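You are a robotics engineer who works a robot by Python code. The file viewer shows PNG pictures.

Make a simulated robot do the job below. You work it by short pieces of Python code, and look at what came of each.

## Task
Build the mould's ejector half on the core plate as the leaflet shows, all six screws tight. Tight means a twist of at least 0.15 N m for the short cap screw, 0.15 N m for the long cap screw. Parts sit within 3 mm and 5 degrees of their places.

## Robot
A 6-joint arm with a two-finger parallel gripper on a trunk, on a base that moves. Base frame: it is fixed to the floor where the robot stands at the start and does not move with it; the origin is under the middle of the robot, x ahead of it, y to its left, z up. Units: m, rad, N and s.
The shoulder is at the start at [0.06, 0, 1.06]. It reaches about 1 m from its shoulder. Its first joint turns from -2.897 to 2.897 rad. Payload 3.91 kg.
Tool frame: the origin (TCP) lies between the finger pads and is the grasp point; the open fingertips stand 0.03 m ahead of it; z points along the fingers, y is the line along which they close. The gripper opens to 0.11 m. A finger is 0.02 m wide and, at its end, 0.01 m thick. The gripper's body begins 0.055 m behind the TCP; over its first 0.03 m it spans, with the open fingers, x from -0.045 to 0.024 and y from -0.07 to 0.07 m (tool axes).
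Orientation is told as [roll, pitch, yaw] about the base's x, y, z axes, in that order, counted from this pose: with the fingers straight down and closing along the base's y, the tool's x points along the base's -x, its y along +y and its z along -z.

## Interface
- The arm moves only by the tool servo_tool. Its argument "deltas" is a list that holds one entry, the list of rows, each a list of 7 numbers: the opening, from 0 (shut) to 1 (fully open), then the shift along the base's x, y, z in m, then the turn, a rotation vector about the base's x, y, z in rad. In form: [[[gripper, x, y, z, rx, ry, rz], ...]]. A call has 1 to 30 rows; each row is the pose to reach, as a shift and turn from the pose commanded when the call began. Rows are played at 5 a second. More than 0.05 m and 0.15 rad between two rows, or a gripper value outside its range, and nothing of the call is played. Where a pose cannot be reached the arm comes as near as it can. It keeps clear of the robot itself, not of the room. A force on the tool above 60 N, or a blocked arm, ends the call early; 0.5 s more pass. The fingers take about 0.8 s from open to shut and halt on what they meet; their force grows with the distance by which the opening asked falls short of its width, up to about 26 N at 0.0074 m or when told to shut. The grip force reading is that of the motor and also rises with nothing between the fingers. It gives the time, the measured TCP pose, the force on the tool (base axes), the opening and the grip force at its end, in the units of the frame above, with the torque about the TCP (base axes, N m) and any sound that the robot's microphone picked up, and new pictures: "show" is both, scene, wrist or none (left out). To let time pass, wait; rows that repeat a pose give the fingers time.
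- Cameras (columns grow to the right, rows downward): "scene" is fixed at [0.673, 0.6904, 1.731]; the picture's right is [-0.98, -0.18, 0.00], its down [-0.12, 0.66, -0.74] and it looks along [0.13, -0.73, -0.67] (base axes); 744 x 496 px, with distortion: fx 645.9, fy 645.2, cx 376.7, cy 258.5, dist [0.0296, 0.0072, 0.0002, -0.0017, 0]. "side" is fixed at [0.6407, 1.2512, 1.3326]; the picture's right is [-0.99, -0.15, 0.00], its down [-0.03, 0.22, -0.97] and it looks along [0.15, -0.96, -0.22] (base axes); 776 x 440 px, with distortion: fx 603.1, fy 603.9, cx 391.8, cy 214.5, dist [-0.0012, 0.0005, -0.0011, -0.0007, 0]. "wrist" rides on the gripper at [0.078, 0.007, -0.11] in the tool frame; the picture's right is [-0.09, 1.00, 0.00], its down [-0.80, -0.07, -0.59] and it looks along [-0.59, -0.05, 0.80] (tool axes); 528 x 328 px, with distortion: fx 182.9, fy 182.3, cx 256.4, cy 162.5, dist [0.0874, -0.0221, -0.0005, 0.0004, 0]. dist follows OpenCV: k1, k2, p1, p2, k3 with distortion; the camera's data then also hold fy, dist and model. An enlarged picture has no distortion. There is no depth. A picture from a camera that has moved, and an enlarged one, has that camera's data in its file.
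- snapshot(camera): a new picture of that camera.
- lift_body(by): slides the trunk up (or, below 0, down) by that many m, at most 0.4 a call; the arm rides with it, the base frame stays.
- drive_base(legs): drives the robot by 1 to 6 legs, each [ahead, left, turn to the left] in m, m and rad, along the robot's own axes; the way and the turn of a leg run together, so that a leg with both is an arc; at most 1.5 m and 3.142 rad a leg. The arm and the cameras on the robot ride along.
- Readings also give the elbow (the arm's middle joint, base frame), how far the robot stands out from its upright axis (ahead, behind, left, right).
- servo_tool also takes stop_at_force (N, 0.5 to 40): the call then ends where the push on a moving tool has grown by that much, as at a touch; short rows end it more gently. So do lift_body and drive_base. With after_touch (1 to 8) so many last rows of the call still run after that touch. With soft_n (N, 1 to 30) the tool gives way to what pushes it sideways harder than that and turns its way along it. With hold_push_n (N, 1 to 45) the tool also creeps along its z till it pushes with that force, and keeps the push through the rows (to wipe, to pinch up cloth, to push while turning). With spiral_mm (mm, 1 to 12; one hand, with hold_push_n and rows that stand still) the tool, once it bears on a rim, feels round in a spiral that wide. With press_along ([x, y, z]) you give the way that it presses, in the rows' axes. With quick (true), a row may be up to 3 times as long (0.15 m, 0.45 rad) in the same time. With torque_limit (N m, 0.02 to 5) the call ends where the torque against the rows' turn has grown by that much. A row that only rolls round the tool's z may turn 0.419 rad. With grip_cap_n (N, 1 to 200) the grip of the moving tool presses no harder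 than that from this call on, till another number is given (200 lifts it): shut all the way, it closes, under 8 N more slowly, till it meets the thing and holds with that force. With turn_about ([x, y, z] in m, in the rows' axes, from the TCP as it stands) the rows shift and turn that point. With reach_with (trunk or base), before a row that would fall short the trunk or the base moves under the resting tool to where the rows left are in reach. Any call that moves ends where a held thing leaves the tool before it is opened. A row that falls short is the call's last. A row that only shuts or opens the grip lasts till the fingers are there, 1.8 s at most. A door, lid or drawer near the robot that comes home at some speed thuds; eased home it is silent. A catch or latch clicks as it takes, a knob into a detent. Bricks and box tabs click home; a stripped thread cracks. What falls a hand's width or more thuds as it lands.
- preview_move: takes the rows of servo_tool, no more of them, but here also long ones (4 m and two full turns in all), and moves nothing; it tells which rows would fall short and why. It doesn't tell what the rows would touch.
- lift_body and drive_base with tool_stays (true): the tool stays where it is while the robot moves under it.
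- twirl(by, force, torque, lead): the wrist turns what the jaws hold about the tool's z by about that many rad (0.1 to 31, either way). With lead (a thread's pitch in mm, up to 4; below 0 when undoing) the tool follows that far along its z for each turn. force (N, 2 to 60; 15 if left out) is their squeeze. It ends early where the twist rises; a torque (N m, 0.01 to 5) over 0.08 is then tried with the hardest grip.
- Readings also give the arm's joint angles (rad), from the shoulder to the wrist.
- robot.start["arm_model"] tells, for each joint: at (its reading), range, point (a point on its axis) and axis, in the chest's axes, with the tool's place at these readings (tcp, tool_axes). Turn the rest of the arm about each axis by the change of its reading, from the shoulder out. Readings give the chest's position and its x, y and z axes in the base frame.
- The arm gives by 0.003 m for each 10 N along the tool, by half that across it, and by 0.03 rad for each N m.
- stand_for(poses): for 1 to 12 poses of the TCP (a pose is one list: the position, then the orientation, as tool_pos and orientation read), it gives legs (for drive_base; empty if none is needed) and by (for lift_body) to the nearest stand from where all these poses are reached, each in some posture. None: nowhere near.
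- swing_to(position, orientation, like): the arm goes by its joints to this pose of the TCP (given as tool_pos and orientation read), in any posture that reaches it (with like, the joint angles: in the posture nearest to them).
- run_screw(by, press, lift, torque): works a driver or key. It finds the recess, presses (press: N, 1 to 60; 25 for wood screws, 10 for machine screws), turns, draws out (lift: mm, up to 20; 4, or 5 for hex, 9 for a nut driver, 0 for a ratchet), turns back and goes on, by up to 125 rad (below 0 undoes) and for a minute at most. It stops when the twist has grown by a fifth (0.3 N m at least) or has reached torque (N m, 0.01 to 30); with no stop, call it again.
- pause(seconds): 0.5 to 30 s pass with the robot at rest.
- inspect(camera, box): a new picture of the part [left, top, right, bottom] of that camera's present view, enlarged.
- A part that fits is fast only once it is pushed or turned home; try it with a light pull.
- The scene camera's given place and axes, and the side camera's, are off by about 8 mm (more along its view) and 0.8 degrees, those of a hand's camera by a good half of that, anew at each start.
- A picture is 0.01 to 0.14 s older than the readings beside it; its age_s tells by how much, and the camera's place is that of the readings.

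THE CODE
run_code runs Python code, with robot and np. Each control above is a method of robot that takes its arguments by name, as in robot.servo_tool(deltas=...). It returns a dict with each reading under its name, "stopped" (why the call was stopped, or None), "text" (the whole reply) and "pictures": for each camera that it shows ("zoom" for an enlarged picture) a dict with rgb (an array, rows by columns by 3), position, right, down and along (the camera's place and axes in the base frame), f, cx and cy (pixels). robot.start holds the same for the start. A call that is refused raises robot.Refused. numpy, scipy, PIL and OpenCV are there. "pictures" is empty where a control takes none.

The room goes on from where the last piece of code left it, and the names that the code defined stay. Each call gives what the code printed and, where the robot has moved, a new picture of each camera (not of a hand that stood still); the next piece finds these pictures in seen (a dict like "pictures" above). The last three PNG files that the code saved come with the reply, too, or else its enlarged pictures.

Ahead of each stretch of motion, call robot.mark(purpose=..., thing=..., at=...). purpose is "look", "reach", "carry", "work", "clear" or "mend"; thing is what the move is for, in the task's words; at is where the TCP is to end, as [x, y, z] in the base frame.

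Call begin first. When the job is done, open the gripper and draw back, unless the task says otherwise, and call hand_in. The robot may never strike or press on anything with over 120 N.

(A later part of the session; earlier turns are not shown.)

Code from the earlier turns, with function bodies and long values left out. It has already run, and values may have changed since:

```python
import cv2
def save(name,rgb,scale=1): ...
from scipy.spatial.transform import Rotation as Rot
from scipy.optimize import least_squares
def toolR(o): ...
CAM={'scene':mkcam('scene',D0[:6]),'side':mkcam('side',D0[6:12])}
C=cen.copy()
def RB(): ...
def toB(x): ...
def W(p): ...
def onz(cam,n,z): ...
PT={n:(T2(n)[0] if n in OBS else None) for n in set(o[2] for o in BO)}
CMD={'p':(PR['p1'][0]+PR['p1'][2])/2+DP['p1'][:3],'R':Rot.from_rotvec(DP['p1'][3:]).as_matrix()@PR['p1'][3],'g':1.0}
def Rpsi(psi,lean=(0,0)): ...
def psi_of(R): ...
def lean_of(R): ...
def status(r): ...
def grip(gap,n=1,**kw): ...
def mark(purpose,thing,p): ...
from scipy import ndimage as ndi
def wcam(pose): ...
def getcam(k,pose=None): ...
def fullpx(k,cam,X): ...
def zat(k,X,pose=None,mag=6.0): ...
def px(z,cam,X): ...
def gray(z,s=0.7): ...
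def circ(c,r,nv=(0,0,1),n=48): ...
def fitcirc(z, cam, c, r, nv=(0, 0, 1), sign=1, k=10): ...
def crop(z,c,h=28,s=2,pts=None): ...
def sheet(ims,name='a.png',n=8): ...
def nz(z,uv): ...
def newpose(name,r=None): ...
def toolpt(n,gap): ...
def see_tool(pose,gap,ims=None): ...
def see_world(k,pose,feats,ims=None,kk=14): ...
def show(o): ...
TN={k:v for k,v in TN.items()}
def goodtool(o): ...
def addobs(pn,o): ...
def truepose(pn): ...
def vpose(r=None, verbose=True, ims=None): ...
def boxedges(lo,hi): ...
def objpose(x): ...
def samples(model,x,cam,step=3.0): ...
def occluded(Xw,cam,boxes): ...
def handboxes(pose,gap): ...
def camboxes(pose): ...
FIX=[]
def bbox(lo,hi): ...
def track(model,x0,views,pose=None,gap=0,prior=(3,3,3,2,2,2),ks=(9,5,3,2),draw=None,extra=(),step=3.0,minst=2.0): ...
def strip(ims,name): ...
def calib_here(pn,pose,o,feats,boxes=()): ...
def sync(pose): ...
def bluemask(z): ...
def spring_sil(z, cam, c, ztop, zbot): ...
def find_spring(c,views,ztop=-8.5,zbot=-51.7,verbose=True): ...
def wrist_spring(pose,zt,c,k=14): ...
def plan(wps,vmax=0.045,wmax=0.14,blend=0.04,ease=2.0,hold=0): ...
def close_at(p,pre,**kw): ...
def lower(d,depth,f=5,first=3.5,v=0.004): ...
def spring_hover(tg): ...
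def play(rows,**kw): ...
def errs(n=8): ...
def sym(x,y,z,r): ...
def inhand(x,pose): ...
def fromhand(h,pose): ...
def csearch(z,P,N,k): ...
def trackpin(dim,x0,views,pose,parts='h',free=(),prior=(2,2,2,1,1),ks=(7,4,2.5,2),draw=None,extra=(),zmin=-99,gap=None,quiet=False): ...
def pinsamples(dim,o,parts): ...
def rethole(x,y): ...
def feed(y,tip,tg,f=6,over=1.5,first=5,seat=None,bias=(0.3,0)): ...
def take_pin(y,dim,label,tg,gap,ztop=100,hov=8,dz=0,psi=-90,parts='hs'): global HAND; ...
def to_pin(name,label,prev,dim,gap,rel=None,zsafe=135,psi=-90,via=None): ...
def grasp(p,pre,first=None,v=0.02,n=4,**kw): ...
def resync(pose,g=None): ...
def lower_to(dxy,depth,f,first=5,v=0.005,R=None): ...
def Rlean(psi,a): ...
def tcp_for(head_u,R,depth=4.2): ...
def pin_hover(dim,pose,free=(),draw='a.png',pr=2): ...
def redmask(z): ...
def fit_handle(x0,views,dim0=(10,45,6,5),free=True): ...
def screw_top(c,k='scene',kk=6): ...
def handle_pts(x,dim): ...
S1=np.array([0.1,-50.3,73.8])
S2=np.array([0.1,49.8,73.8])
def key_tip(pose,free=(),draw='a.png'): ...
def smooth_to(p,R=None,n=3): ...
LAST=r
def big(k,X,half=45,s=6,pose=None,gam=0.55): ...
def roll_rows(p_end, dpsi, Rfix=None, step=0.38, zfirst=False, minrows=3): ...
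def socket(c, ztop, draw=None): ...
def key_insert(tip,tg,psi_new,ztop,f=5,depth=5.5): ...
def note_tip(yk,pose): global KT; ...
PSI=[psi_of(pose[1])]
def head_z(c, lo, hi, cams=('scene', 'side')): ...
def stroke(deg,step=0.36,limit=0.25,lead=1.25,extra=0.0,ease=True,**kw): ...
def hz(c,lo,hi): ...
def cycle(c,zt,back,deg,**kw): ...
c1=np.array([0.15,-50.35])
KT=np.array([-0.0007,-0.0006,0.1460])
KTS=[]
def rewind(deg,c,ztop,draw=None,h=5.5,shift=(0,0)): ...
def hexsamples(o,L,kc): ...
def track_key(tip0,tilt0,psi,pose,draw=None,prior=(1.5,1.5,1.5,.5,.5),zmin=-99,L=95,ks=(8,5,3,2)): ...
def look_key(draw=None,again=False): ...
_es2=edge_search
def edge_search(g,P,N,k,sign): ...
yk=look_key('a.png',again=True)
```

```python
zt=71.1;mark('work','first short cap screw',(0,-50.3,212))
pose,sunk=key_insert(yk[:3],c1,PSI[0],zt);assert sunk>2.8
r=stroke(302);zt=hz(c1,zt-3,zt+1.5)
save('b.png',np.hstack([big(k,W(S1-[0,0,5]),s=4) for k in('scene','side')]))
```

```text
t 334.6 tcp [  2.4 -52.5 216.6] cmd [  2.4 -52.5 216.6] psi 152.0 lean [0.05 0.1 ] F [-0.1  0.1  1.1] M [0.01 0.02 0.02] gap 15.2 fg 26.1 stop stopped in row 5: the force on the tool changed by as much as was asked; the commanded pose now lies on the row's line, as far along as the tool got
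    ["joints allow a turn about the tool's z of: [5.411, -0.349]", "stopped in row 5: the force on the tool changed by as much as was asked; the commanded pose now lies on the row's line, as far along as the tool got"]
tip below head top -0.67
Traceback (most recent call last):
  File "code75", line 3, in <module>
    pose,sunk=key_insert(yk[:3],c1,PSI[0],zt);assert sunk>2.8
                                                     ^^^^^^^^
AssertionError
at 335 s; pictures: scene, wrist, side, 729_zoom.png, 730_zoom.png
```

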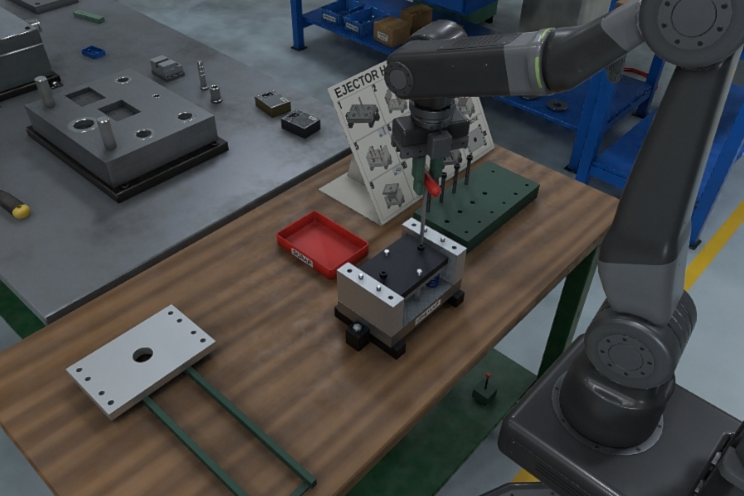

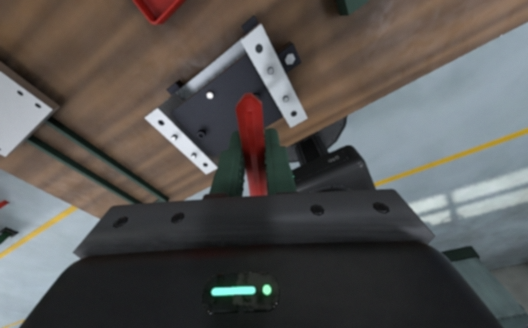

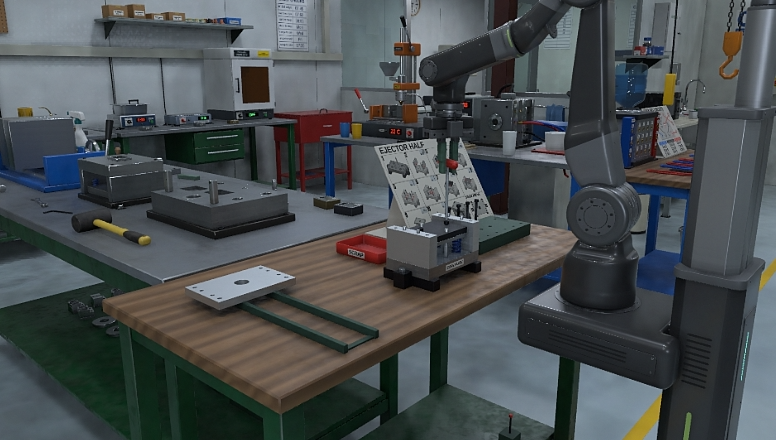

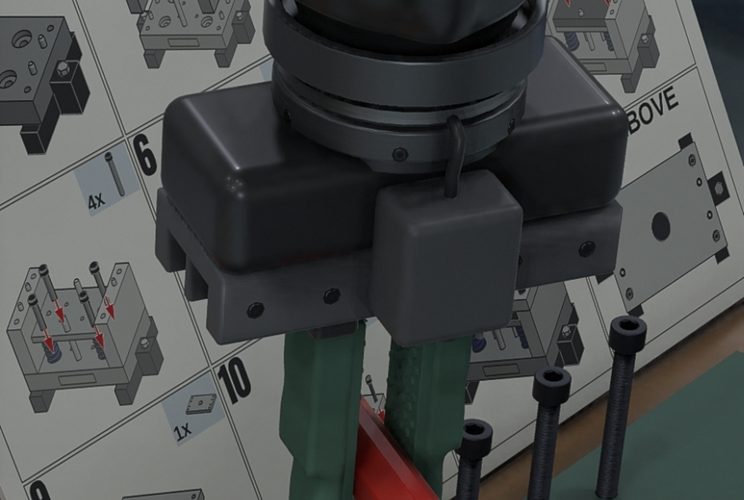

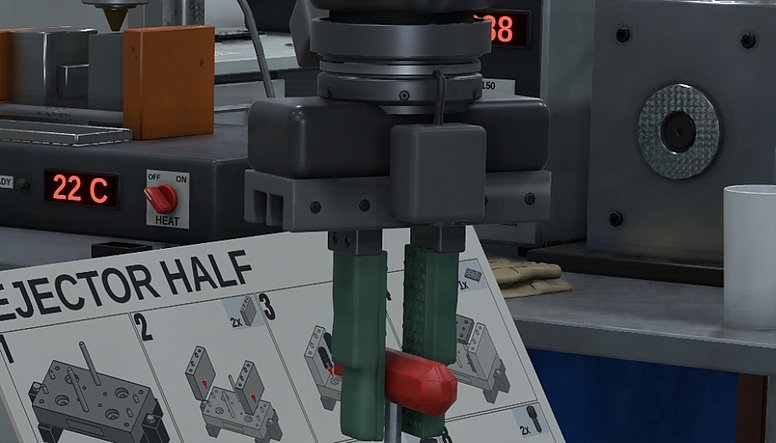

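```python
pose,o=vpose();print('tip',toB(pose[0]+pose[1]@KT))
save('a.png',np.hstack([big(k,W(S1-[0,0,3]),s=6,half=40) for k in('scene','side')]))
```

```text
vision: n 5 cost 2.5 tcp [  2.4  -52.53 217.74] tip [  2.21 -52.43 187.74] psi 152.01 lean [0.2  0.36] -read [0.73 0.21 0.97] cmd [  2.41 -52.53 217.74]
tip [  1.0938 -50.9431  71.7778]
at 335 s; pictures: a.png
```

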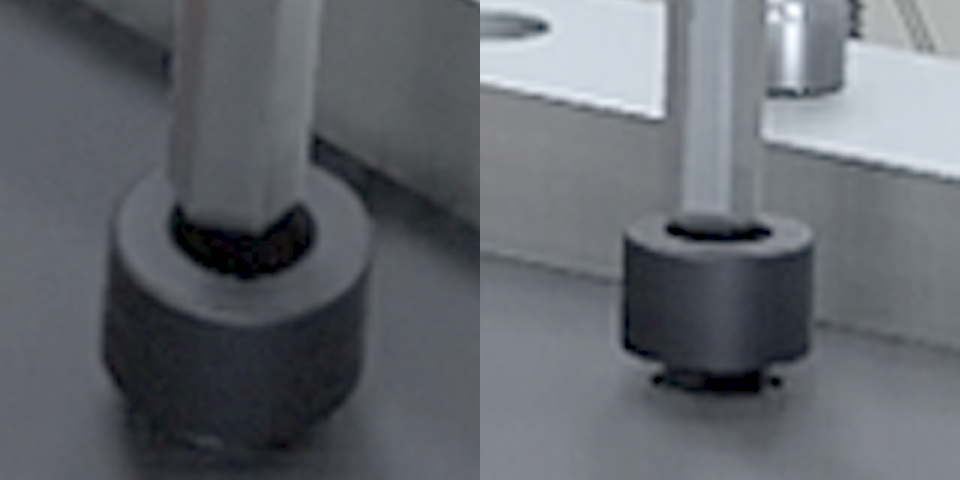

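```python
def key_insert(tip,tg,psi_new,ztop,f=5,depth=5.0,gain=0.85):
    Rn=Rot.from_rotvec([0,0,np.radians(psi_new-PSI[0])]).as_matrix()@CMD['R']
    d=RB()@np.r_[(np.array(tg)-tip[:2])*gain,0]/1000-(Rn-CMD['R'])@KT;w=np.radians(psi_new-PSI[0]);h=(tip[2]-ztop)/1000
    n=max(3 if np.linalg.norm(d)>0.0007 else 2,int(np.ceil(abs(w)*1.5/0.14)));rows=[];h1=max(h-0.0012,0)
    for t in np.linspace(0,1,n+1)[1:]:u=t*t*(3-2*t);rows.append([0,d[0]*u,d[1]*u,-h1*t,0,0,w*u])
    for zz in np.linspace(h1,h+depth/1000,4)[1:]:rows.append([0,d[0],d[1],-zz,0,0,w])
    r=play([[float(v) for v in x] for x in rows],stop_at_force=f);CMD['R']=Rn;PSI[0]=psi_new
    pose,o=vpose(verbose=False);resync(pose,1.0);t=toB(pose[0]+pose[1]@KT);sunk=ztop-t[2];print('tip',t.round(2),'below head top',round(sunk,2));return pose,sunk
pose,sunk=key_insert(np.array([1.1,-51.2,71.8]),c1,PSI[0],zt);assert sunk>2.8
r=stroke(302);zt=hz(c1,zt-3,zt+1.5)
save('b.png',np.hstack([big(k,W(S1-[0,0,5]),s=4) for k in('scene','side')]))
```

```text
t 336.1 tcp [  2.1 -50.6 211.6] cmd [  1.6 -51.8 212. ] psi 152.1 lean [0.09 0.41] F [-0.7  0.   2.9] M [0.03 0.2  0.  ] gap 15.2 fg 25.8 stop None
    ["joints allow a turn about the tool's z of: [5.411, -0.349]"]
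tip [  0.26 -49.74  66.93] below head top 4.17
t 339.7 tcp [  0.1 -49.2 211. ] cmd [  2.3 -50.4 211.8] psi -149.9 lean [ 0.36 -0.05] F [1.5 1.7 2.1] M [ 0.17 -0.14  0.01] gap 15.2 fg 25.9 stop None
    ["joints allow a turn about the tool's z of: [0.175, -5.76]"]
head top [69.82, 70.04]
at 340 s; pictures: scene, wrist, side, b.png
```

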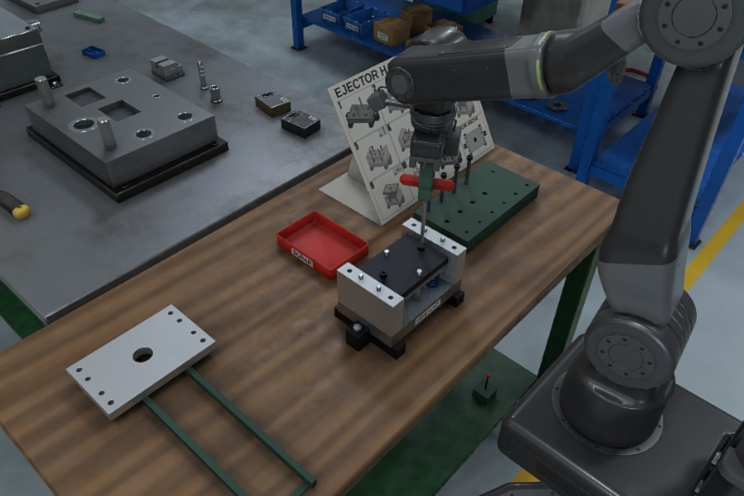

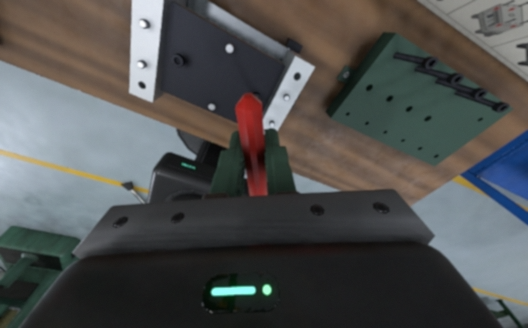

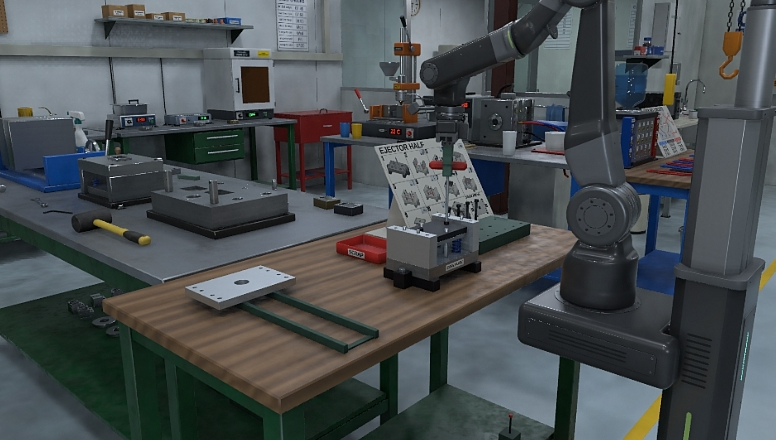

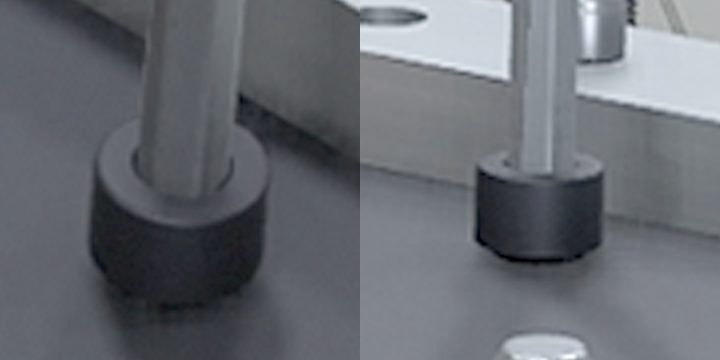

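```python
def tip_now(pose): return toB(pose[0]+pose[1]@(KTS[-1] if KTS else KT))
def set_key(yk,c,zt,psi=None):
    psi=PSI[0] if psi is None else psi;tip=yk[:3].copy()
    if np.linalg.norm(tip[:2]-c)>1.5 or abs(psi-PSI[0])>12:
        Rn=Rot.from_rotvec([0,0,np.radians(psi-PSI[0])]).as_matrix()@CMD['R'];d=np.r_[(c-tip[:2])*0.8,zt+2.5-tip[2]]-((Rn-CMD['R'])@KT)@RB()*1e3
        pose=smooth_to(toB(CMD['p'])+d,Rn,n=max(3,int(np.ceil(abs(np.radians(psi-PSI[0]))*1.5/0.14))));PSI[0]=psi;tip=tip_now(pose);print('tip',tip.round(2))
    for i in range(3):
        pose,sunk=key_insert(tip,c,psi,zt,depth=4.6)
        if sunk>2.6: return pose
        tip=tip_now(pose)
        if np.linalg.norm(tip[:2]-c)<0.35: break
    raise RuntimeError('not in the socket')
def stroke(deg,fast=None,slow=0.125,limit=0.22,lead=1.25):
    a=np.radians(deg);fa=a if fast is None else np.radians(np.clip(fast,0,deg));A=[];x=0
    while x<a-1e-6 and len(A)<30:
        st=0.18 if not A else 0.36
        if x+st>fa:st=max(slow,fa-x) if fa<a else max(min(st,0.2),0)
        x=min(a,x+min(st,0.36));A.append(x)
    R0=CMD['R'].copy();ax=-R0[:,2];rows=[]
    for x in A:
        R=Rot.from_rotvec(-ax*x).as_matrix();d=(R0-R@R0)@KT;d[2]=-lead*x/(2*np.pi)/1000
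        rows.append([0]+[float(v) for v in d]+[float(v) for v in -ax*x])
    r=play(rows,torque_limit=limit);pn=psi_of(toolR(r['orientation']))
    if r['stopped']:
        got=PSI[0]-((PSI[0]-pn+5)%360-5);CMD['R']=Rot.from_rotvec(ax*np.radians(got-PSI[0])).as_matrix()@R0;print('turned',round(PSI[0]-got,1));PSI[0]=got
    else:PSI[0]-=np.degrees(A[-1])
    return r
yk=rewind(302,c1,zt,draw='a.png')
pose=set_key(yk,c1,zt)
r=stroke(302,fast=150);print(r['text']);zt=hz(c1,zt-3,zt+1.5)
save('b.png',np.hstack([big(k,W(S1-[0,0,5]),s=4) for k in('scene','side')]))
```

```text
t 343.4 tcp [  0.2 -52.  220.5] cmd [  1.6 -51.2 221.4] psi 152.0 lean [-0.2   0.11] F [ 0.5 -0.5 -1.3] M [-0.01  0.01 -0.02] gap 15.2 fg 25.9 stop None
    ["joints allow a turn about the tool's z of: [5.411, -0.349]"]
key tip [ -1.36 -50.86  75.65   0.03   0.1 ] pred [ -0.91 -51.02  75.6 ] inl 0.93
tip in hand [ -1.33  -0.71 145.93] [ -1.06  -0.81 145.95]
t 344.3 tcp [  2.4 -50.5 216.1] cmd [  1.4 -51.3 218.3] psi 152.0 lean [-0.18  0.16] F [-0.1  0.1 -0.7] M [ 0.01 -0.    0.  ] gap 15.2 fg 26.3 stop None
    ["joints allow a turn about the tool's z of: [5.411, -0.349]"]
vision: n 6 cost 0.7 tcp [  2.51 -50.78 216.95] tip [  2.38 -50.81 186.95] psi 152.04 lean [-0.05  0.25] -read [0.05 0.3  0.48] cmd [  1.38 -51.28 218.33]
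tip [  1.03 -49.66  71.03]
t 346.1 tcp [  0.7 -52.  216.3] cmd [  0.7 -52.  216.3] psi 152.0 lean [-0.18  0.16] F [ 0.  -0.2  1.2] M [ 0.    0.04 -0.01] gap 15.2 fg 25.6 stop stopped in row 6: the force on the tool changed by as much as was asked; the commanded pose now lies on the row's line, as far along as the tool got
    ["joints allow a turn about the tool's z of: [5.411, -0.349]", "stopped in row 6: the force on the tool changed by as much as was asked; the commanded pose now lies on the row's line, as far along as the tool got"]
tip [ -0.14 -51.11  70.82] below head top -0.89
t 347.7 tcp [  1.7 -50.3 211.1] cmd [  1.5 -51.4 211.3] psi 152.0 lean [-0.07  0.36] F [-1.5 -0.3  1. ] M [0.02 0.12 0.01] gap 15.2 fg 26.1 stop None
    ["joints allow a turn about the tool's z of: [5.411, -0.349]"]
tip [ -0.07 -49.56  65.99] below head top 3.94
t 353.9 tcp [  2.4 -49.9 209.7] cmd [  2.2 -49.4 210.9] psi -149.9 lean [0.03 0.41] F [ 0.3 -1.1  1.7] M [-0.02  0.08  0.03] gap 15.2 fg 25.8 stop None
    ["joints allow a turn about the tool's z of: [0.175, -5.76]"]
clock: 353.9
tool_pos: [0.7367, -0.1633, 1.1116]
orientation: [-0.004, -0.006, 3.106]
contact_force: [-0.3, -1.1, 1.7]
moment: [0.03, 0.08, 0.03]
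finger_gap: 0.0152
finger_force: 25.8
joint angles: [-0.138, 0.265, 0.0, 1.655, 0.002, 1.227, 2.749]
elbow: [0.4711, 0.0314, 1.4889]
joints allow a turn about the tool's z of: [0.175, -5.76]
trunk travel left (down, up): [-0.475, 0.065]
robot x, y, heading: [0.3607, 0.0893, -0.565]
stands out: [0.548, 0.28, 0.28, 0.28]
chest position: [0.3631, 0.0887, 1.0597]
chest axes: [[0.8431, -0.5377, -0.0006], [0.5377, 0.8431, -0.0001], [0.0005, -0.0002, 1.0]]
head top [68.75, 69.13]
at 354 s; pictures: scene, wrist, side, a.png, b.png
```

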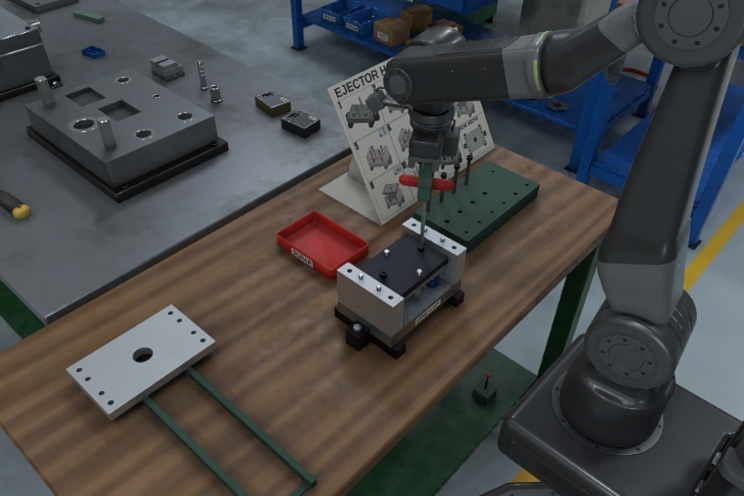

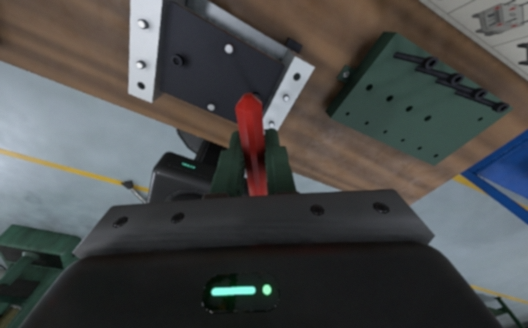

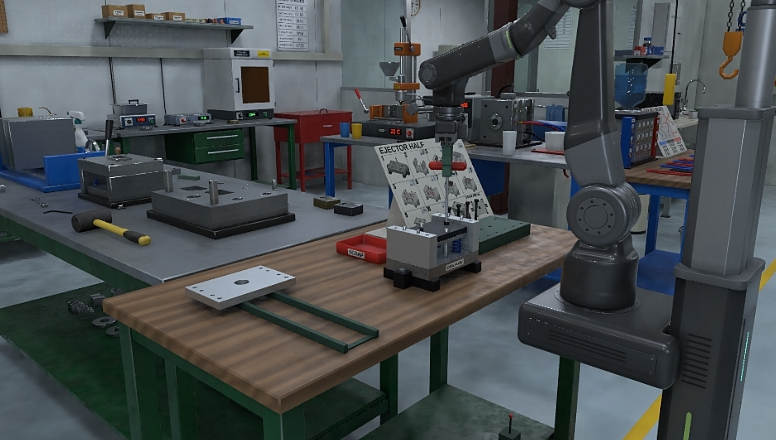

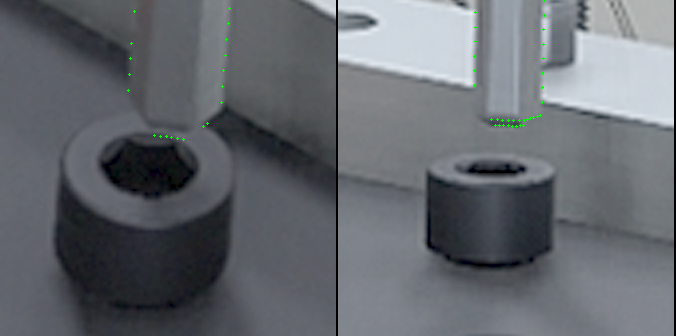

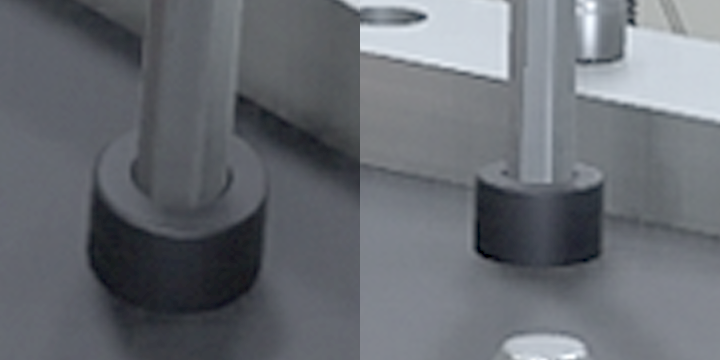

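```python
c1=np.array([0.05,-50.0])
def look_key(draw=None,again=False,update=True):
    pose,o=vpose(verbose=False)
    if not again:resync(pose)
    t0=toB(pose[0]+pose[1]@KT)
    yk=track_key(t0,(0,0),PSI[0],pose,draw=draw,prior=(1,1,0.7,.7,.7),ks=(4,3,2))
    # lateral position from the direct fit, depth as a mean of fit and hand pose
    h=t0[:2]-toB(CAM['scene'][0])[:2];h/=np.linalg.norm(h);dd=(yk[:2]-t0[:2])@h
    w=0.5 if (abs(dd)<1.5 and abs(yk[2]-t0[2])<1.2) else 0.0
    if len(o)<4 and w>0:w=0.8
    yk[:2]-=(1-w)*dd*h;yk[2]=t0[2]+w*(yk[2]-t0[2])
    assert np.linalg.norm(yk[:3]-t0)<3,('fit far from prediction',t0)
    note_tip(yk,pose);return yk
yk=rewind(122,c1,zt,draw='a.png')
pose=set_key(yk,c1,zt)
r=stroke(125,fast=0,slow=0.08);zt=hz(c1,zt-3,zt+1.5)
```

```text
t 355.9 tcp [ -0.1 -47.5 220.5] cmd [  0.4 -48.  220.4] psi -27.9 lean [-0.03 -0.05] F [ 0.4 -0.4 -0.4] M [-0.01  0.01  0.  ] gap 15.2 fg 26.8 stop None
    ["joints allow a turn about the tool's z of: [2.269, -3.491]"]
key tip [  0.02 -49.24  73.89   0.13   0.31] pred [  0.27 -49.53  74.19] inl 0.88
tip in hand [ -0.87  -0.76 146.1 ] [ -1.06  -0.81 145.98]
t 357.2 tcp [  0.  -47.8 210.2] cmd [ -0.5 -49.  210.5] psi -28.2 lean [0.13 0.12] F [-1.4  0.   1.3] M [0.05 0.1  0.01] gap 15.2 fg 25.9 stop None
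    ["joints allow a turn about the tool's z of: [2.269, -3.491]"]
tip [  0.35 -50.65  64.92] below head top 4.02
t 363.1 tcp [ -0.6 -49.3 210.1] cmd [  1.7 -51.1 210.5] psi -152.9 lean [ 0.26 -0.38] F [ 1.3 -0.1  1.6] M [ 0.05 -0.08  0.03] gap 15.2 fg 25.7 stop None
    ["joints allow a turn about the tool's z of: [0.175, -5.76]"]
head top [68.6, 68.76]
at 363 s; pictures: scene, wrist, side, a.png
```

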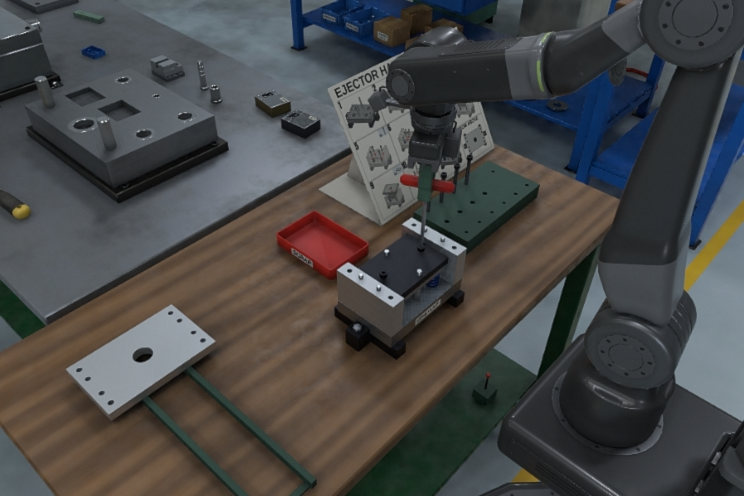

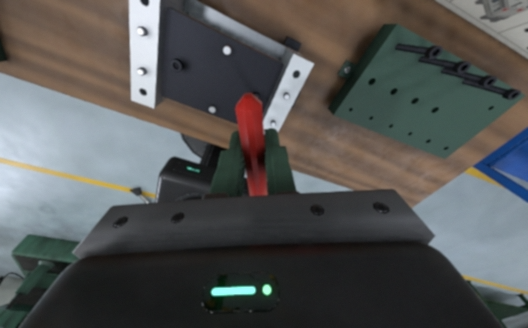

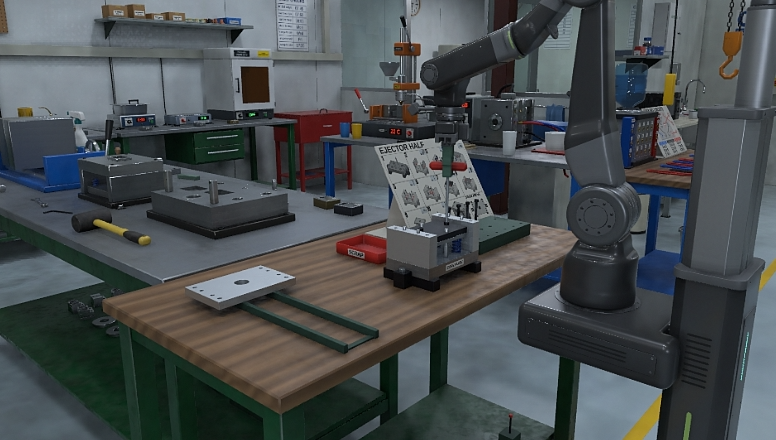

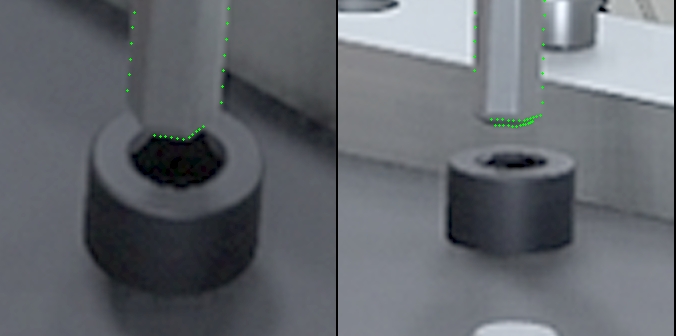

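```python
save('a.png',np.hstack([big(k,W(S1-[0,0,8]),s=6,half=40) for k in('scene','side')]))
save('b.png',big('side',W((-48,-30,48)),s=3,half=120))
print(LAST['moment'])
```

```text
[0.0, -0.09, 0.03]
at 363 s; pictures: a.png, b.png
```

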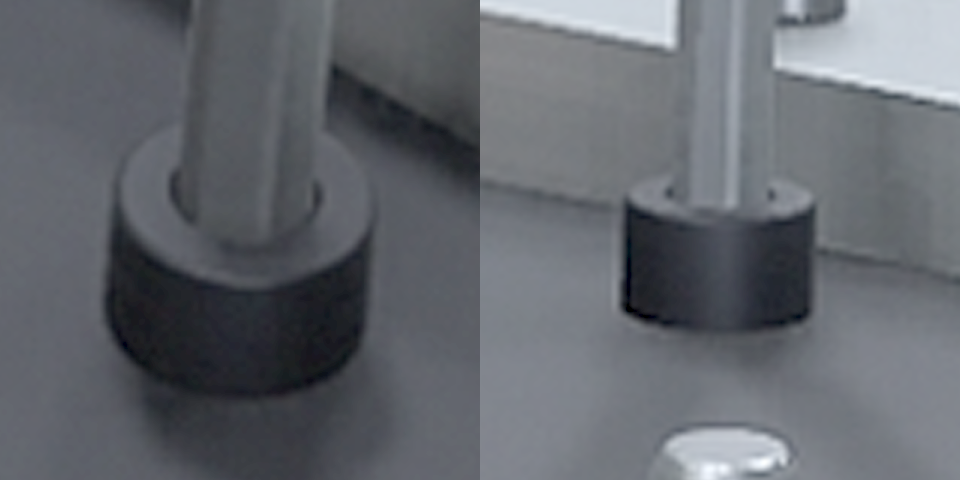

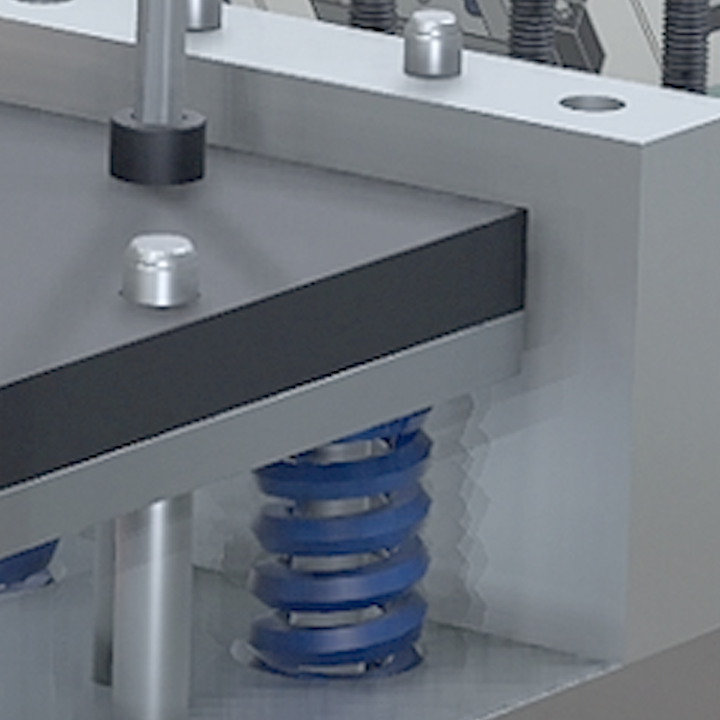

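```python
yk=rewind(122,c1,zt,draw='a.png')
pose=set_key(yk,c1,zt)
r=stroke(122,fast=0,slow=0.08);print(r['text']);zt=hz(c1,zt-3,zt+1.5)
```

```text
t 365.2 tcp [ -1.8 -47.7 219.1] cmd [ -0.1 -49.7 220.2] psi -31.0 lean [ 0.1  -0.06] F [0.4 0.4 0.3] M [-0.01  0.03 -0.05] gap 15.2 fg 25.9 stop None
    ["joints allow a turn about the tool's z of: [2.269, -3.665]"]
key tip [ -0.68 -49.14  73.02   0.17   0.26] pred [ -0.24 -49.65  73.45] inl 0.93
tip in hand [ -0.74  -0.73 146.2 ] [ -1.    -0.79 146.03]
t 366.5 tcp [  0.5 -49.5 209.5] cmd [ -0.6 -49.1 210.4] psi -31.0 lean [0.07 0.23] F [-1.7  0.8  1.5] M [0.08 0.18 0.  ] gap 15.2 fg 26.5 stop None
    ["joints allow a turn about the tool's z of: [2.269, -3.665]"]
tip [  0.34 -50.77  64.59] below head top 4.09
t 370.7 tcp [  1.5 -47.8 210.4] cmd [  1.5 -47.8 210.4] psi -75.3 lean [-0.18  0.25] F [ 0.1 -0.3 -1.4] M [0.   0.05 0.01] gap 15.2 fg 26.2 stop stopped in row 11: the torque grew by the amount asked; the commanded pose is now the measured one
    ["joints allow a turn about the tool's z of: [1.571, -4.363]", 'stopped in row 11: the torque grew by the amount asked; the commanded pose is now the measured one']
turned 44.3
clock: 370.7
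tool_pos: [0.7371, -0.1611, 1.1123]
orientation: [-0.005, -0.002, -1.876]
contact_force: [-0.1, -0.3, -1.4]
moment: [0.03, 0.04, 0.01]
finger_gap: 0.0152
finger_force: 26.2
joint angles: [-0.145, 0.265, 0.0, 1.658, -0.003, 1.225, 1.454]
elbow: [0.4717, 0.0297, 1.4875]
joints allow a turn about the tool's z of: [1.571, -4.363]
trunk travel left (down, up): [-0.475, 0.065]
robot x, y, heading: [0.3607, 0.0893, -0.565]
stands out: [0.511, 0.28, 0.28, 0.28]
chest position: [0.3632, 0.0886, 1.0597]
chest axes: [[0.8431, -0.5377, -0.0006], [0.5377, 0.8431, -0.0001], [0.0006, -0.0003, 1.0]]
stopped in row 11: the torque grew by the amount asked; the commanded pose is now the measured one
head top [68.6, 68.74]
at 371 s; pictures: scene, wrist, side, a.png
```

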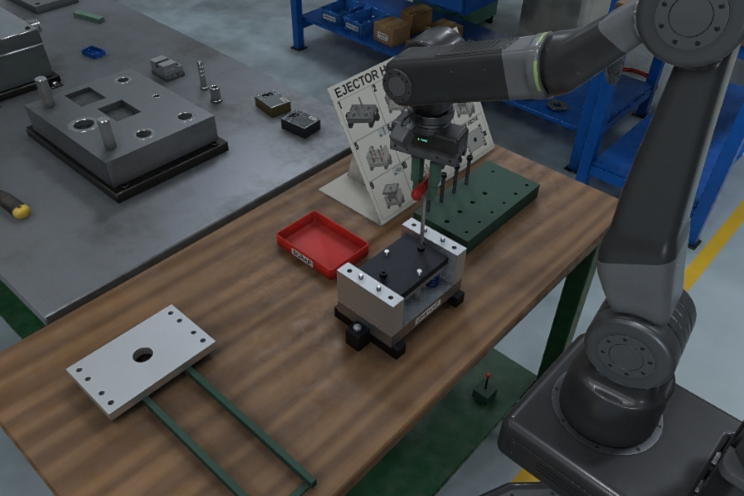

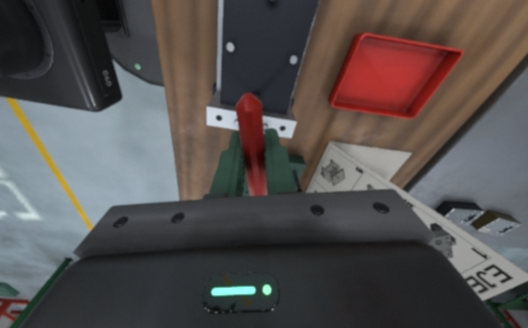

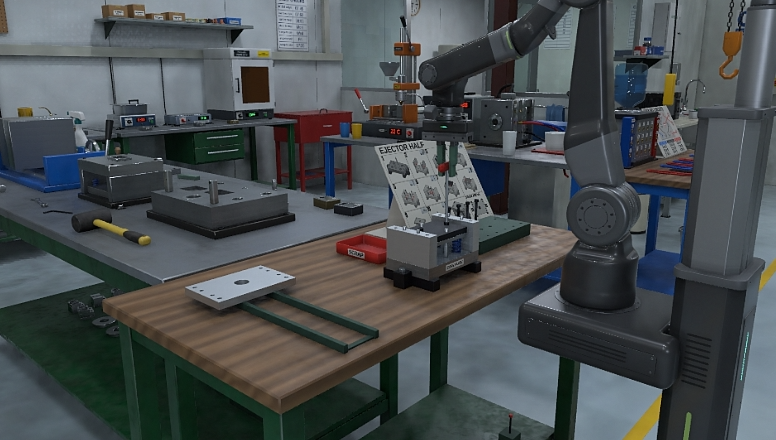

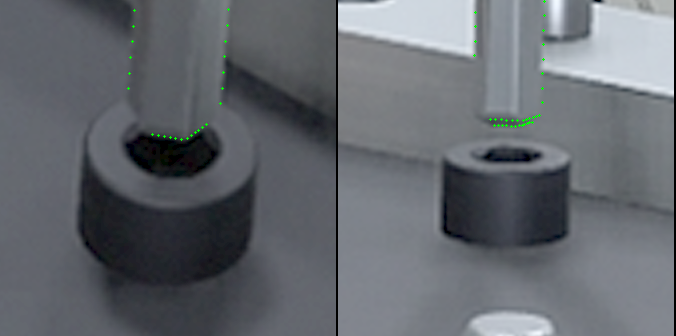

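```python
pose,o=vpose();resync(pose,1.0)
r=stroke(7,fast=0,slow=0.04,limit=0.33);print(r['moment'])
```

```text
vision: n 9 cost 0.9 tcp [  1.23 -48.98 210.6 ] tip [  1.04 -49.1  180.6 ] psi -75.35 lean [-0.22  0.36] -read [-0.11 -0.27  0.19] cmd [  1.54 -47.82 210.44]
t 372.4 tcp [  0.8 -49.1 210.2] cmd [  1.4 -49.1 210.6] psi -81.8 lean [-0.09  0.22] F [-1.4  1.1  1.1] M [0.09 0.07 0.26] gap 15.2 fg 26.3 stop None
    ["joints allow a turn about the tool's z of: [1.396, -4.538]"]
[0.11, 0.01, 0.26]
at 372 s; pictures: scene, wrist, side, 803_zoom.png, 804_zoom.png
```

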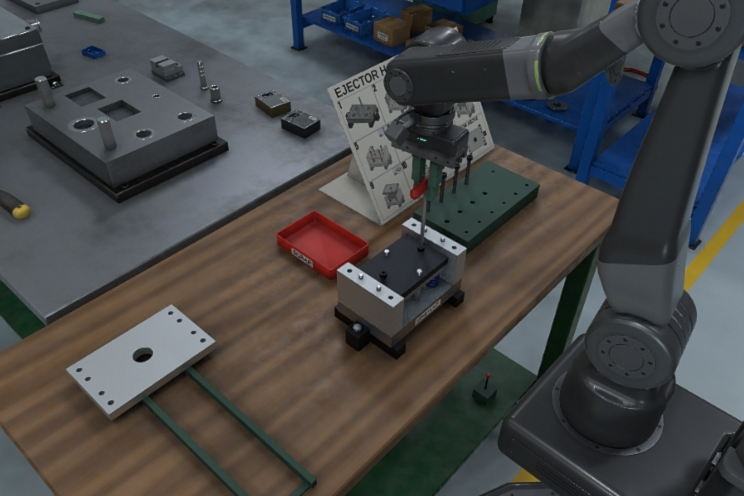

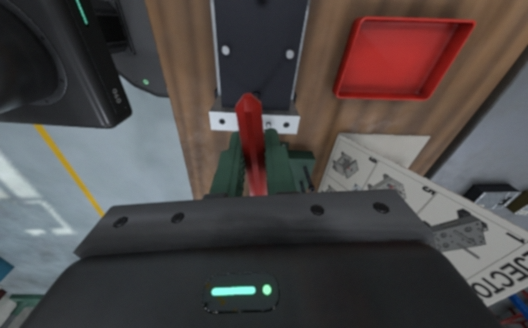

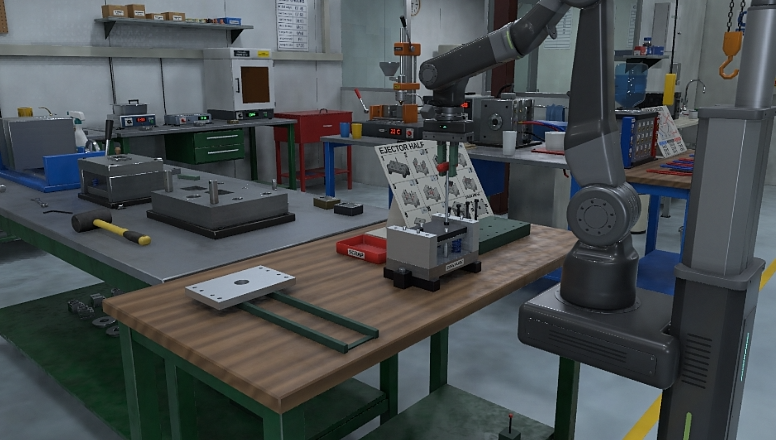

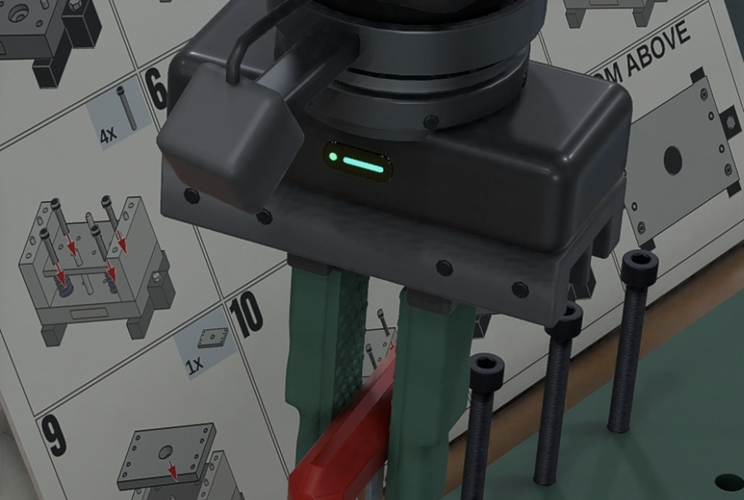

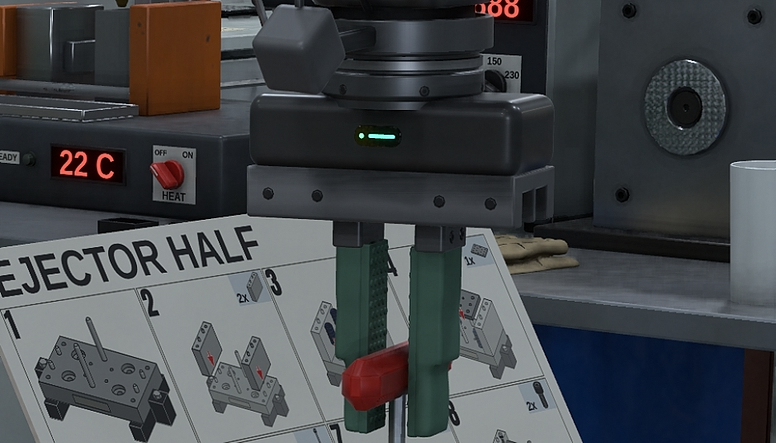

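```python
def socket_pose(c,ztop):
    z=zat('scene',W((c[0],c[1],ztop)));g=gray(z,0.5)
    f=fitcirc(z,CAM['scene'],W((c[0],c[1],ztop)),0.0036,k=4);cc=toB(onz(CAM['scene'],nz(z,f[0]),W((0,0,ztop))[2]))[:2]
    o=toB(CAM['scene'][0]);a0=np.arctan2(c[1]-o[1],c[0]-o[0]);a=a0+np.radians(np.arange(-60,60,1.0));I=0
    for r in(3.0,3.15,3.3):
        P=px(z,CAM['scene'],C+np.c_[c[0]+r*np.cos(a),c[1]+r*np.sin(a),0*a+ztop-(3.6-r)]@RB().T/1000);I=I+ndi.map_coordinates(g,[P[:,1],P[:,0]],order=3)
    A=np.c_[np.ones_like(a),a-a0,(a-a0)**2,np.cos(6*a),np.sin(6*a)];k=np.linalg.lstsq(A,I,rcond=None)[0]
    ang=(np.degrees(np.arctan2(k[4],k[3]))/6+30)%60;print('socket centre',cc.round(2),'corner angle',round(ang,1),'amp',round(np.hypot(k[3],k[4])/3,1));return cc,ang
def key_over(c,ztop,psi,zpass,h=6):
    # unload, lift out, go over to the next screw while rolling to psi
    R0=CMD['R'].copy();p0=CMD['p'].copy();Rn=Rpsi(psi);a=np.radians(psi-PSI[0]);Rr=Rot.from_rotvec([0,0,a]).as_matrix();fix=Rot.from_matrix(Rn@(Rr@R0).T).as_rotvec()
    p1=W((c[0],c[1],ztop+h))-Rn@KT;zp=W((0,0,zpass))[2]+KT[2];un=np.radians(4)
    n=max(int(np.ceil(abs(a)/0.36))+1,int(np.ceil(np.linalg.norm(p1-p0)/0.025))+1);t=np.linspace(0,1,n+1)[1:];ta=1/n
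    u=np.where(t<ta,t*t/(2*ta),np.where(t>1-ta,1-ta-(1-t)**2/(2*ta),t-ta/2))/(1-ta);s=t*t*(3-2*t)
    rows=[[0,0,0,0,0,0,un],[0,0,0,0.007,0,0,un],[0,0,0,zp-p0[2],0,0,un]]
    for ui,si in zip(u,s):
        w=Rot.from_rotvec([0,0,un+(a-un)*ui]).as_rotvec();rows.append([0,(p1-p0)[0]*si,(p1-p0)[1]*si,zp-p0[2]]+list(w))
    w=(Rot.from_rotvec(fix)*Rot.from_rotvec([0,0,a])).as_rotvec()
    for k in(0.7,1):rows.append([0,(p1-p0)[0],(p1-p0)[1],zp-p0[2]+k*(p1[2]-zp)]+list(w))
    play([[float(v) for v in x] for x in rows]);PSI[0]=psi;return look_key('a.png')
c2=np.array([0.25,49.85]);z2=hz(c2,70,77);cc,ang=socket_pose(c2,z2+0.1)
assert abs(ang-34)<8
mark('carry','hex key',(c2[0],c2[1],226))
yk=key_over(c2,z2,120+ang,88)
mark('work','second short cap screw',(c2[0],c2[1],211))
pose=set_key(yk,c2,z2)
r=stroke(PSI[0]+146);zt=hz(c2,z2-3,z2+1.5)
save('b.png',np.hstack([big(k,W(S2-[0,0,3]),s=4) for k in('scene','side')]))
```

```text
head top [73.32, 73.7]
socket centre [ 0.41 49.64] corner angle 33.3 amp 11.5
Traceback (most recent call last):
  File "code83", line 25, in <module>
    yk=key_over(c2,z2,120+ang,88)
  File "code83", line 21, in key_over
    play([[float(v) for v in x] for x in rows]);PSI[0]=psi;return look_key('a.png')
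    ~~~~^^^^^^^^^^^^^^^^^^^^^^^^^^^^^^^^^^^^^^^
  File "code34", line 5, in play
    r=_play(rows,**kw);RAW['p']=RAW['p']+np.array(rows[-1][1:4])
  File "code16", line 43, in play
    r=robot.servo_tool(deltas=[rows],**kw);LAST=r
Refused: row 5 steps farther than a row can; nothing moved
at 372 s; pictures: scene, wrist, side, 807_zoom.png, 808_zoom.png, 809_zoom.png
```

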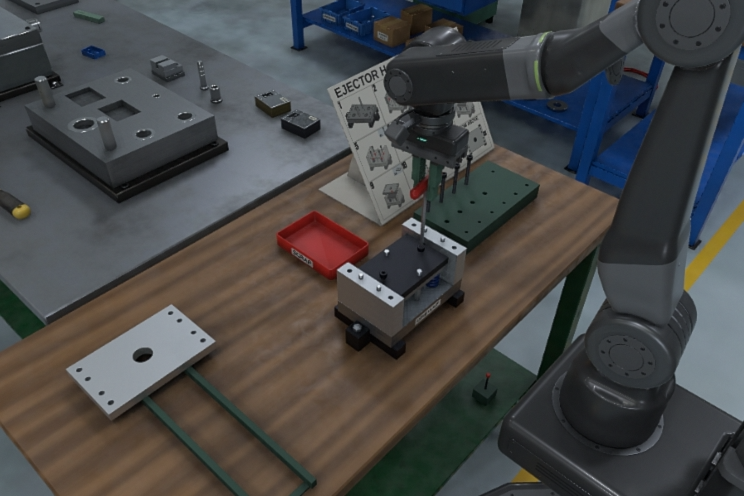

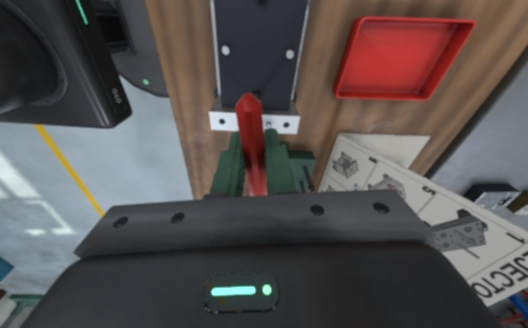

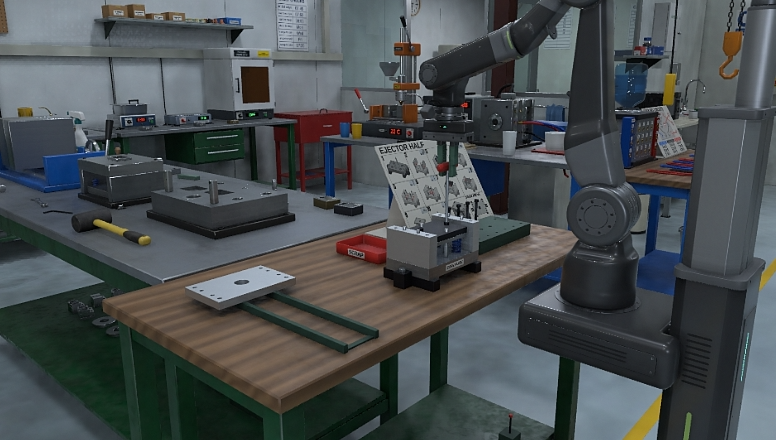

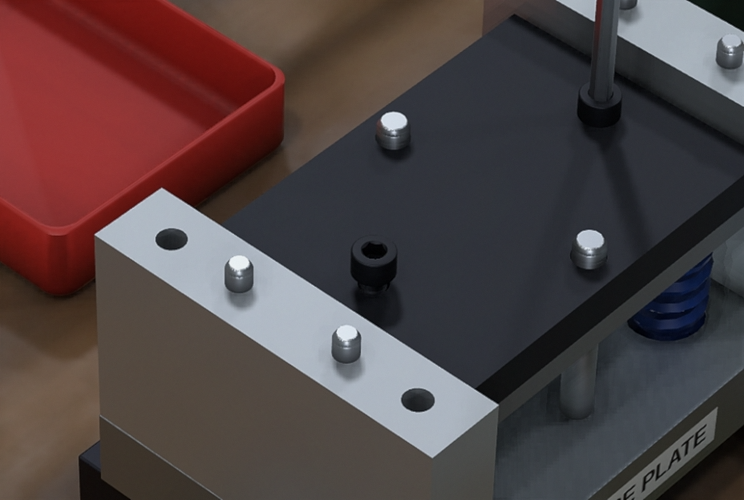

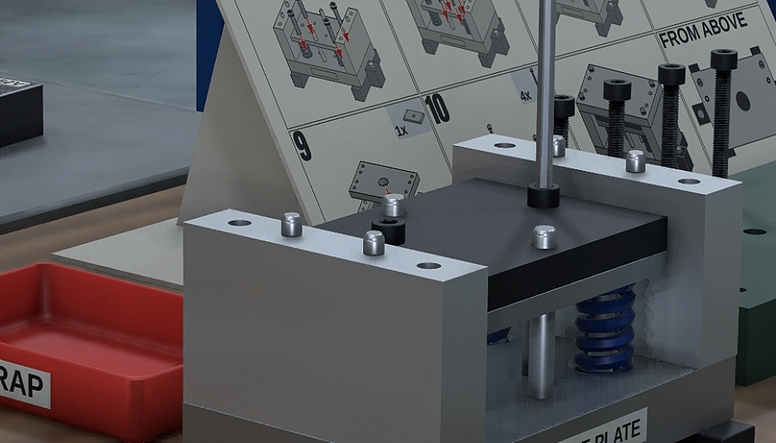

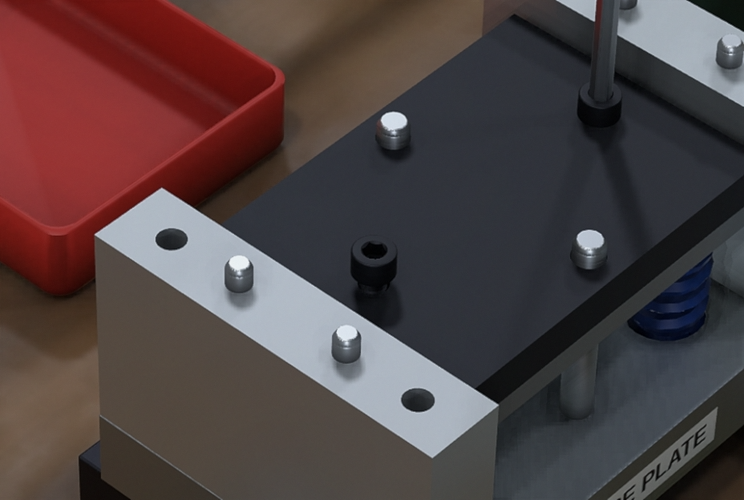

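```python
def key_over(c,ztop,psi,zpass,h=6,un=4):
    R0=CMD['R'].copy();p0=CMD['p'].copy();Rn=Rpsi(psi);a=np.radians(psi-PSI[0]);Rr=Rot.from_rotvec([0,0,a]).as_matrix();fix=Rot.from_matrix(Rr.T@Rn@R0.T).as_rotvec()
    p1=W((c[0],c[1],ztop+h))-Rn@KT;zp=W((0,0,zpass))[2]+KT[2];un=np.radians(un);D=p1-p0
    rv=lambda x,f:list((Rot.from_rotvec([0,0,x])*Rot.from_rotvec(fix*f)).as_rotvec())
    rows=([[0,0,0,0]+rv(un,0)] if un else [])+[[0,0,0,0.007]+rv(un,0),[0,0,0,zp-p0[2]]+rv(un+0.05*np.sign(a),0)];x=un+0.05*np.sign(a)
    n=int(np.ceil(np.linalg.norm(D[:2])/0.025))+1
    for t in np.linspace(0,1,n+1)[1:]:
        s=t*t*(3-2*t);x+=np.clip(a-x,-0.14,0.14);rows.append([0,D[0]*s,D[1]*s,zp-p0[2]]+rv(x,t))
    rem=a-x-np.clip(a-x,-0.2,0.2);m=int(np.ceil(abs(rem)/0.38))
    for i in range(m):x+=rem/m;rows.append([0,D[0],D[1],zp-p0[2]]+rv(x,1))
    r0=x
    for k in(0.65,1):rows.append([0,D[0],D[1],zp-p0[2]+k*(p1[2]-zp)]+rv(r0+(a-r0)*k,1))
    play([[float(v) for v in x] for x in rows]);PSI[0]=psi;return look_key('a.png')
mark('carry','hex key',(c2[0],c2[1],226))
yk=key_over(c2,z2,120+ang,86)
mark('work','second short cap screw',(c2[0],c2[1],211))
pose=set_key(yk,c2,z2)
r=stroke(PSI[0]+146);zt=hz(c2,z2-3,z2+1.5)
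save('b.png',np.hstack([big(k,W(S2-[0,0,3]),s=4) for k in('scene','side')]))
```

```text
t 376.5 tcp [ -0.4  49.  224.7] cmd [  0.8  48.7 225.5] psi 152.8 lean [0.03 0.18] F [-0.5  0.6 -1.5] M [-0.01 -0.03  0.  ] gap 15.2 fg 26.3 stop None
    ["joints allow a turn about the tool's z of: [5.236, -0.698]"]
key tip [-0.39 49.03 79.09  0.41  0.12] pred [-1.43 50.25 79.24] inl 0.95
tip in hand [ -1.    -0.79 146.03] [ -0.99  -0.79 146.04]
t 377.6 tcp [  2.1  50.9 220.8] cmd [  1.2  48.6 222.1] psi 153.2 lean [0.   0.26] F [ 0.6  1.  -0.7] M [-0.03 -0.02 -0.01] gap 15.2 fg 25.6 stop None
    ["joints allow a turn about the tool's z of: [5.236, -0.698]"]
vision: n 6 cost 1.7 tcp [  2.42  49.55 221.48] tip [  2.25  49.57 191.48] psi 153.22 lean [0.04 0.32] -read [ 0.96 -0.55  0.15] cmd [  1.21  48.59 222.08]
tip [ 1.07 50.82 75.45]
t 379.3 tcp [  1.4  49.2 219.9] cmd [  1.4  49.2 219.9] psi 153.2 lean [0.   0.26] F [-0.8 -0.4  0.3] M [-0.   -0.04 -0.02] gap 15.2 fg 25.8 stop stopped in row 6: the force on the tool changed by as much as was asked; the commanded pose now lies on the row's line, as far along as the tool got
    ["joints allow a turn about the tool's z of: [5.236, -0.698]", "stopped in row 6: the force on the tool changed by as much as was asked; the commanded pose now lies on the row's line, as far along as the tool got"]
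tip [ 0.06 49.69 74.4 ] below head top -0.89
Traceback (most recent call last):
  File "code84", line 18, in <module>
    pose=set_key(yk,c2,z2)
  File "code78", line 13, in set_key
    raise RuntimeError('not in the socket')
RuntimeError: not in the socket
at 379 s; pictures: scene, wrist, side, a.png
```

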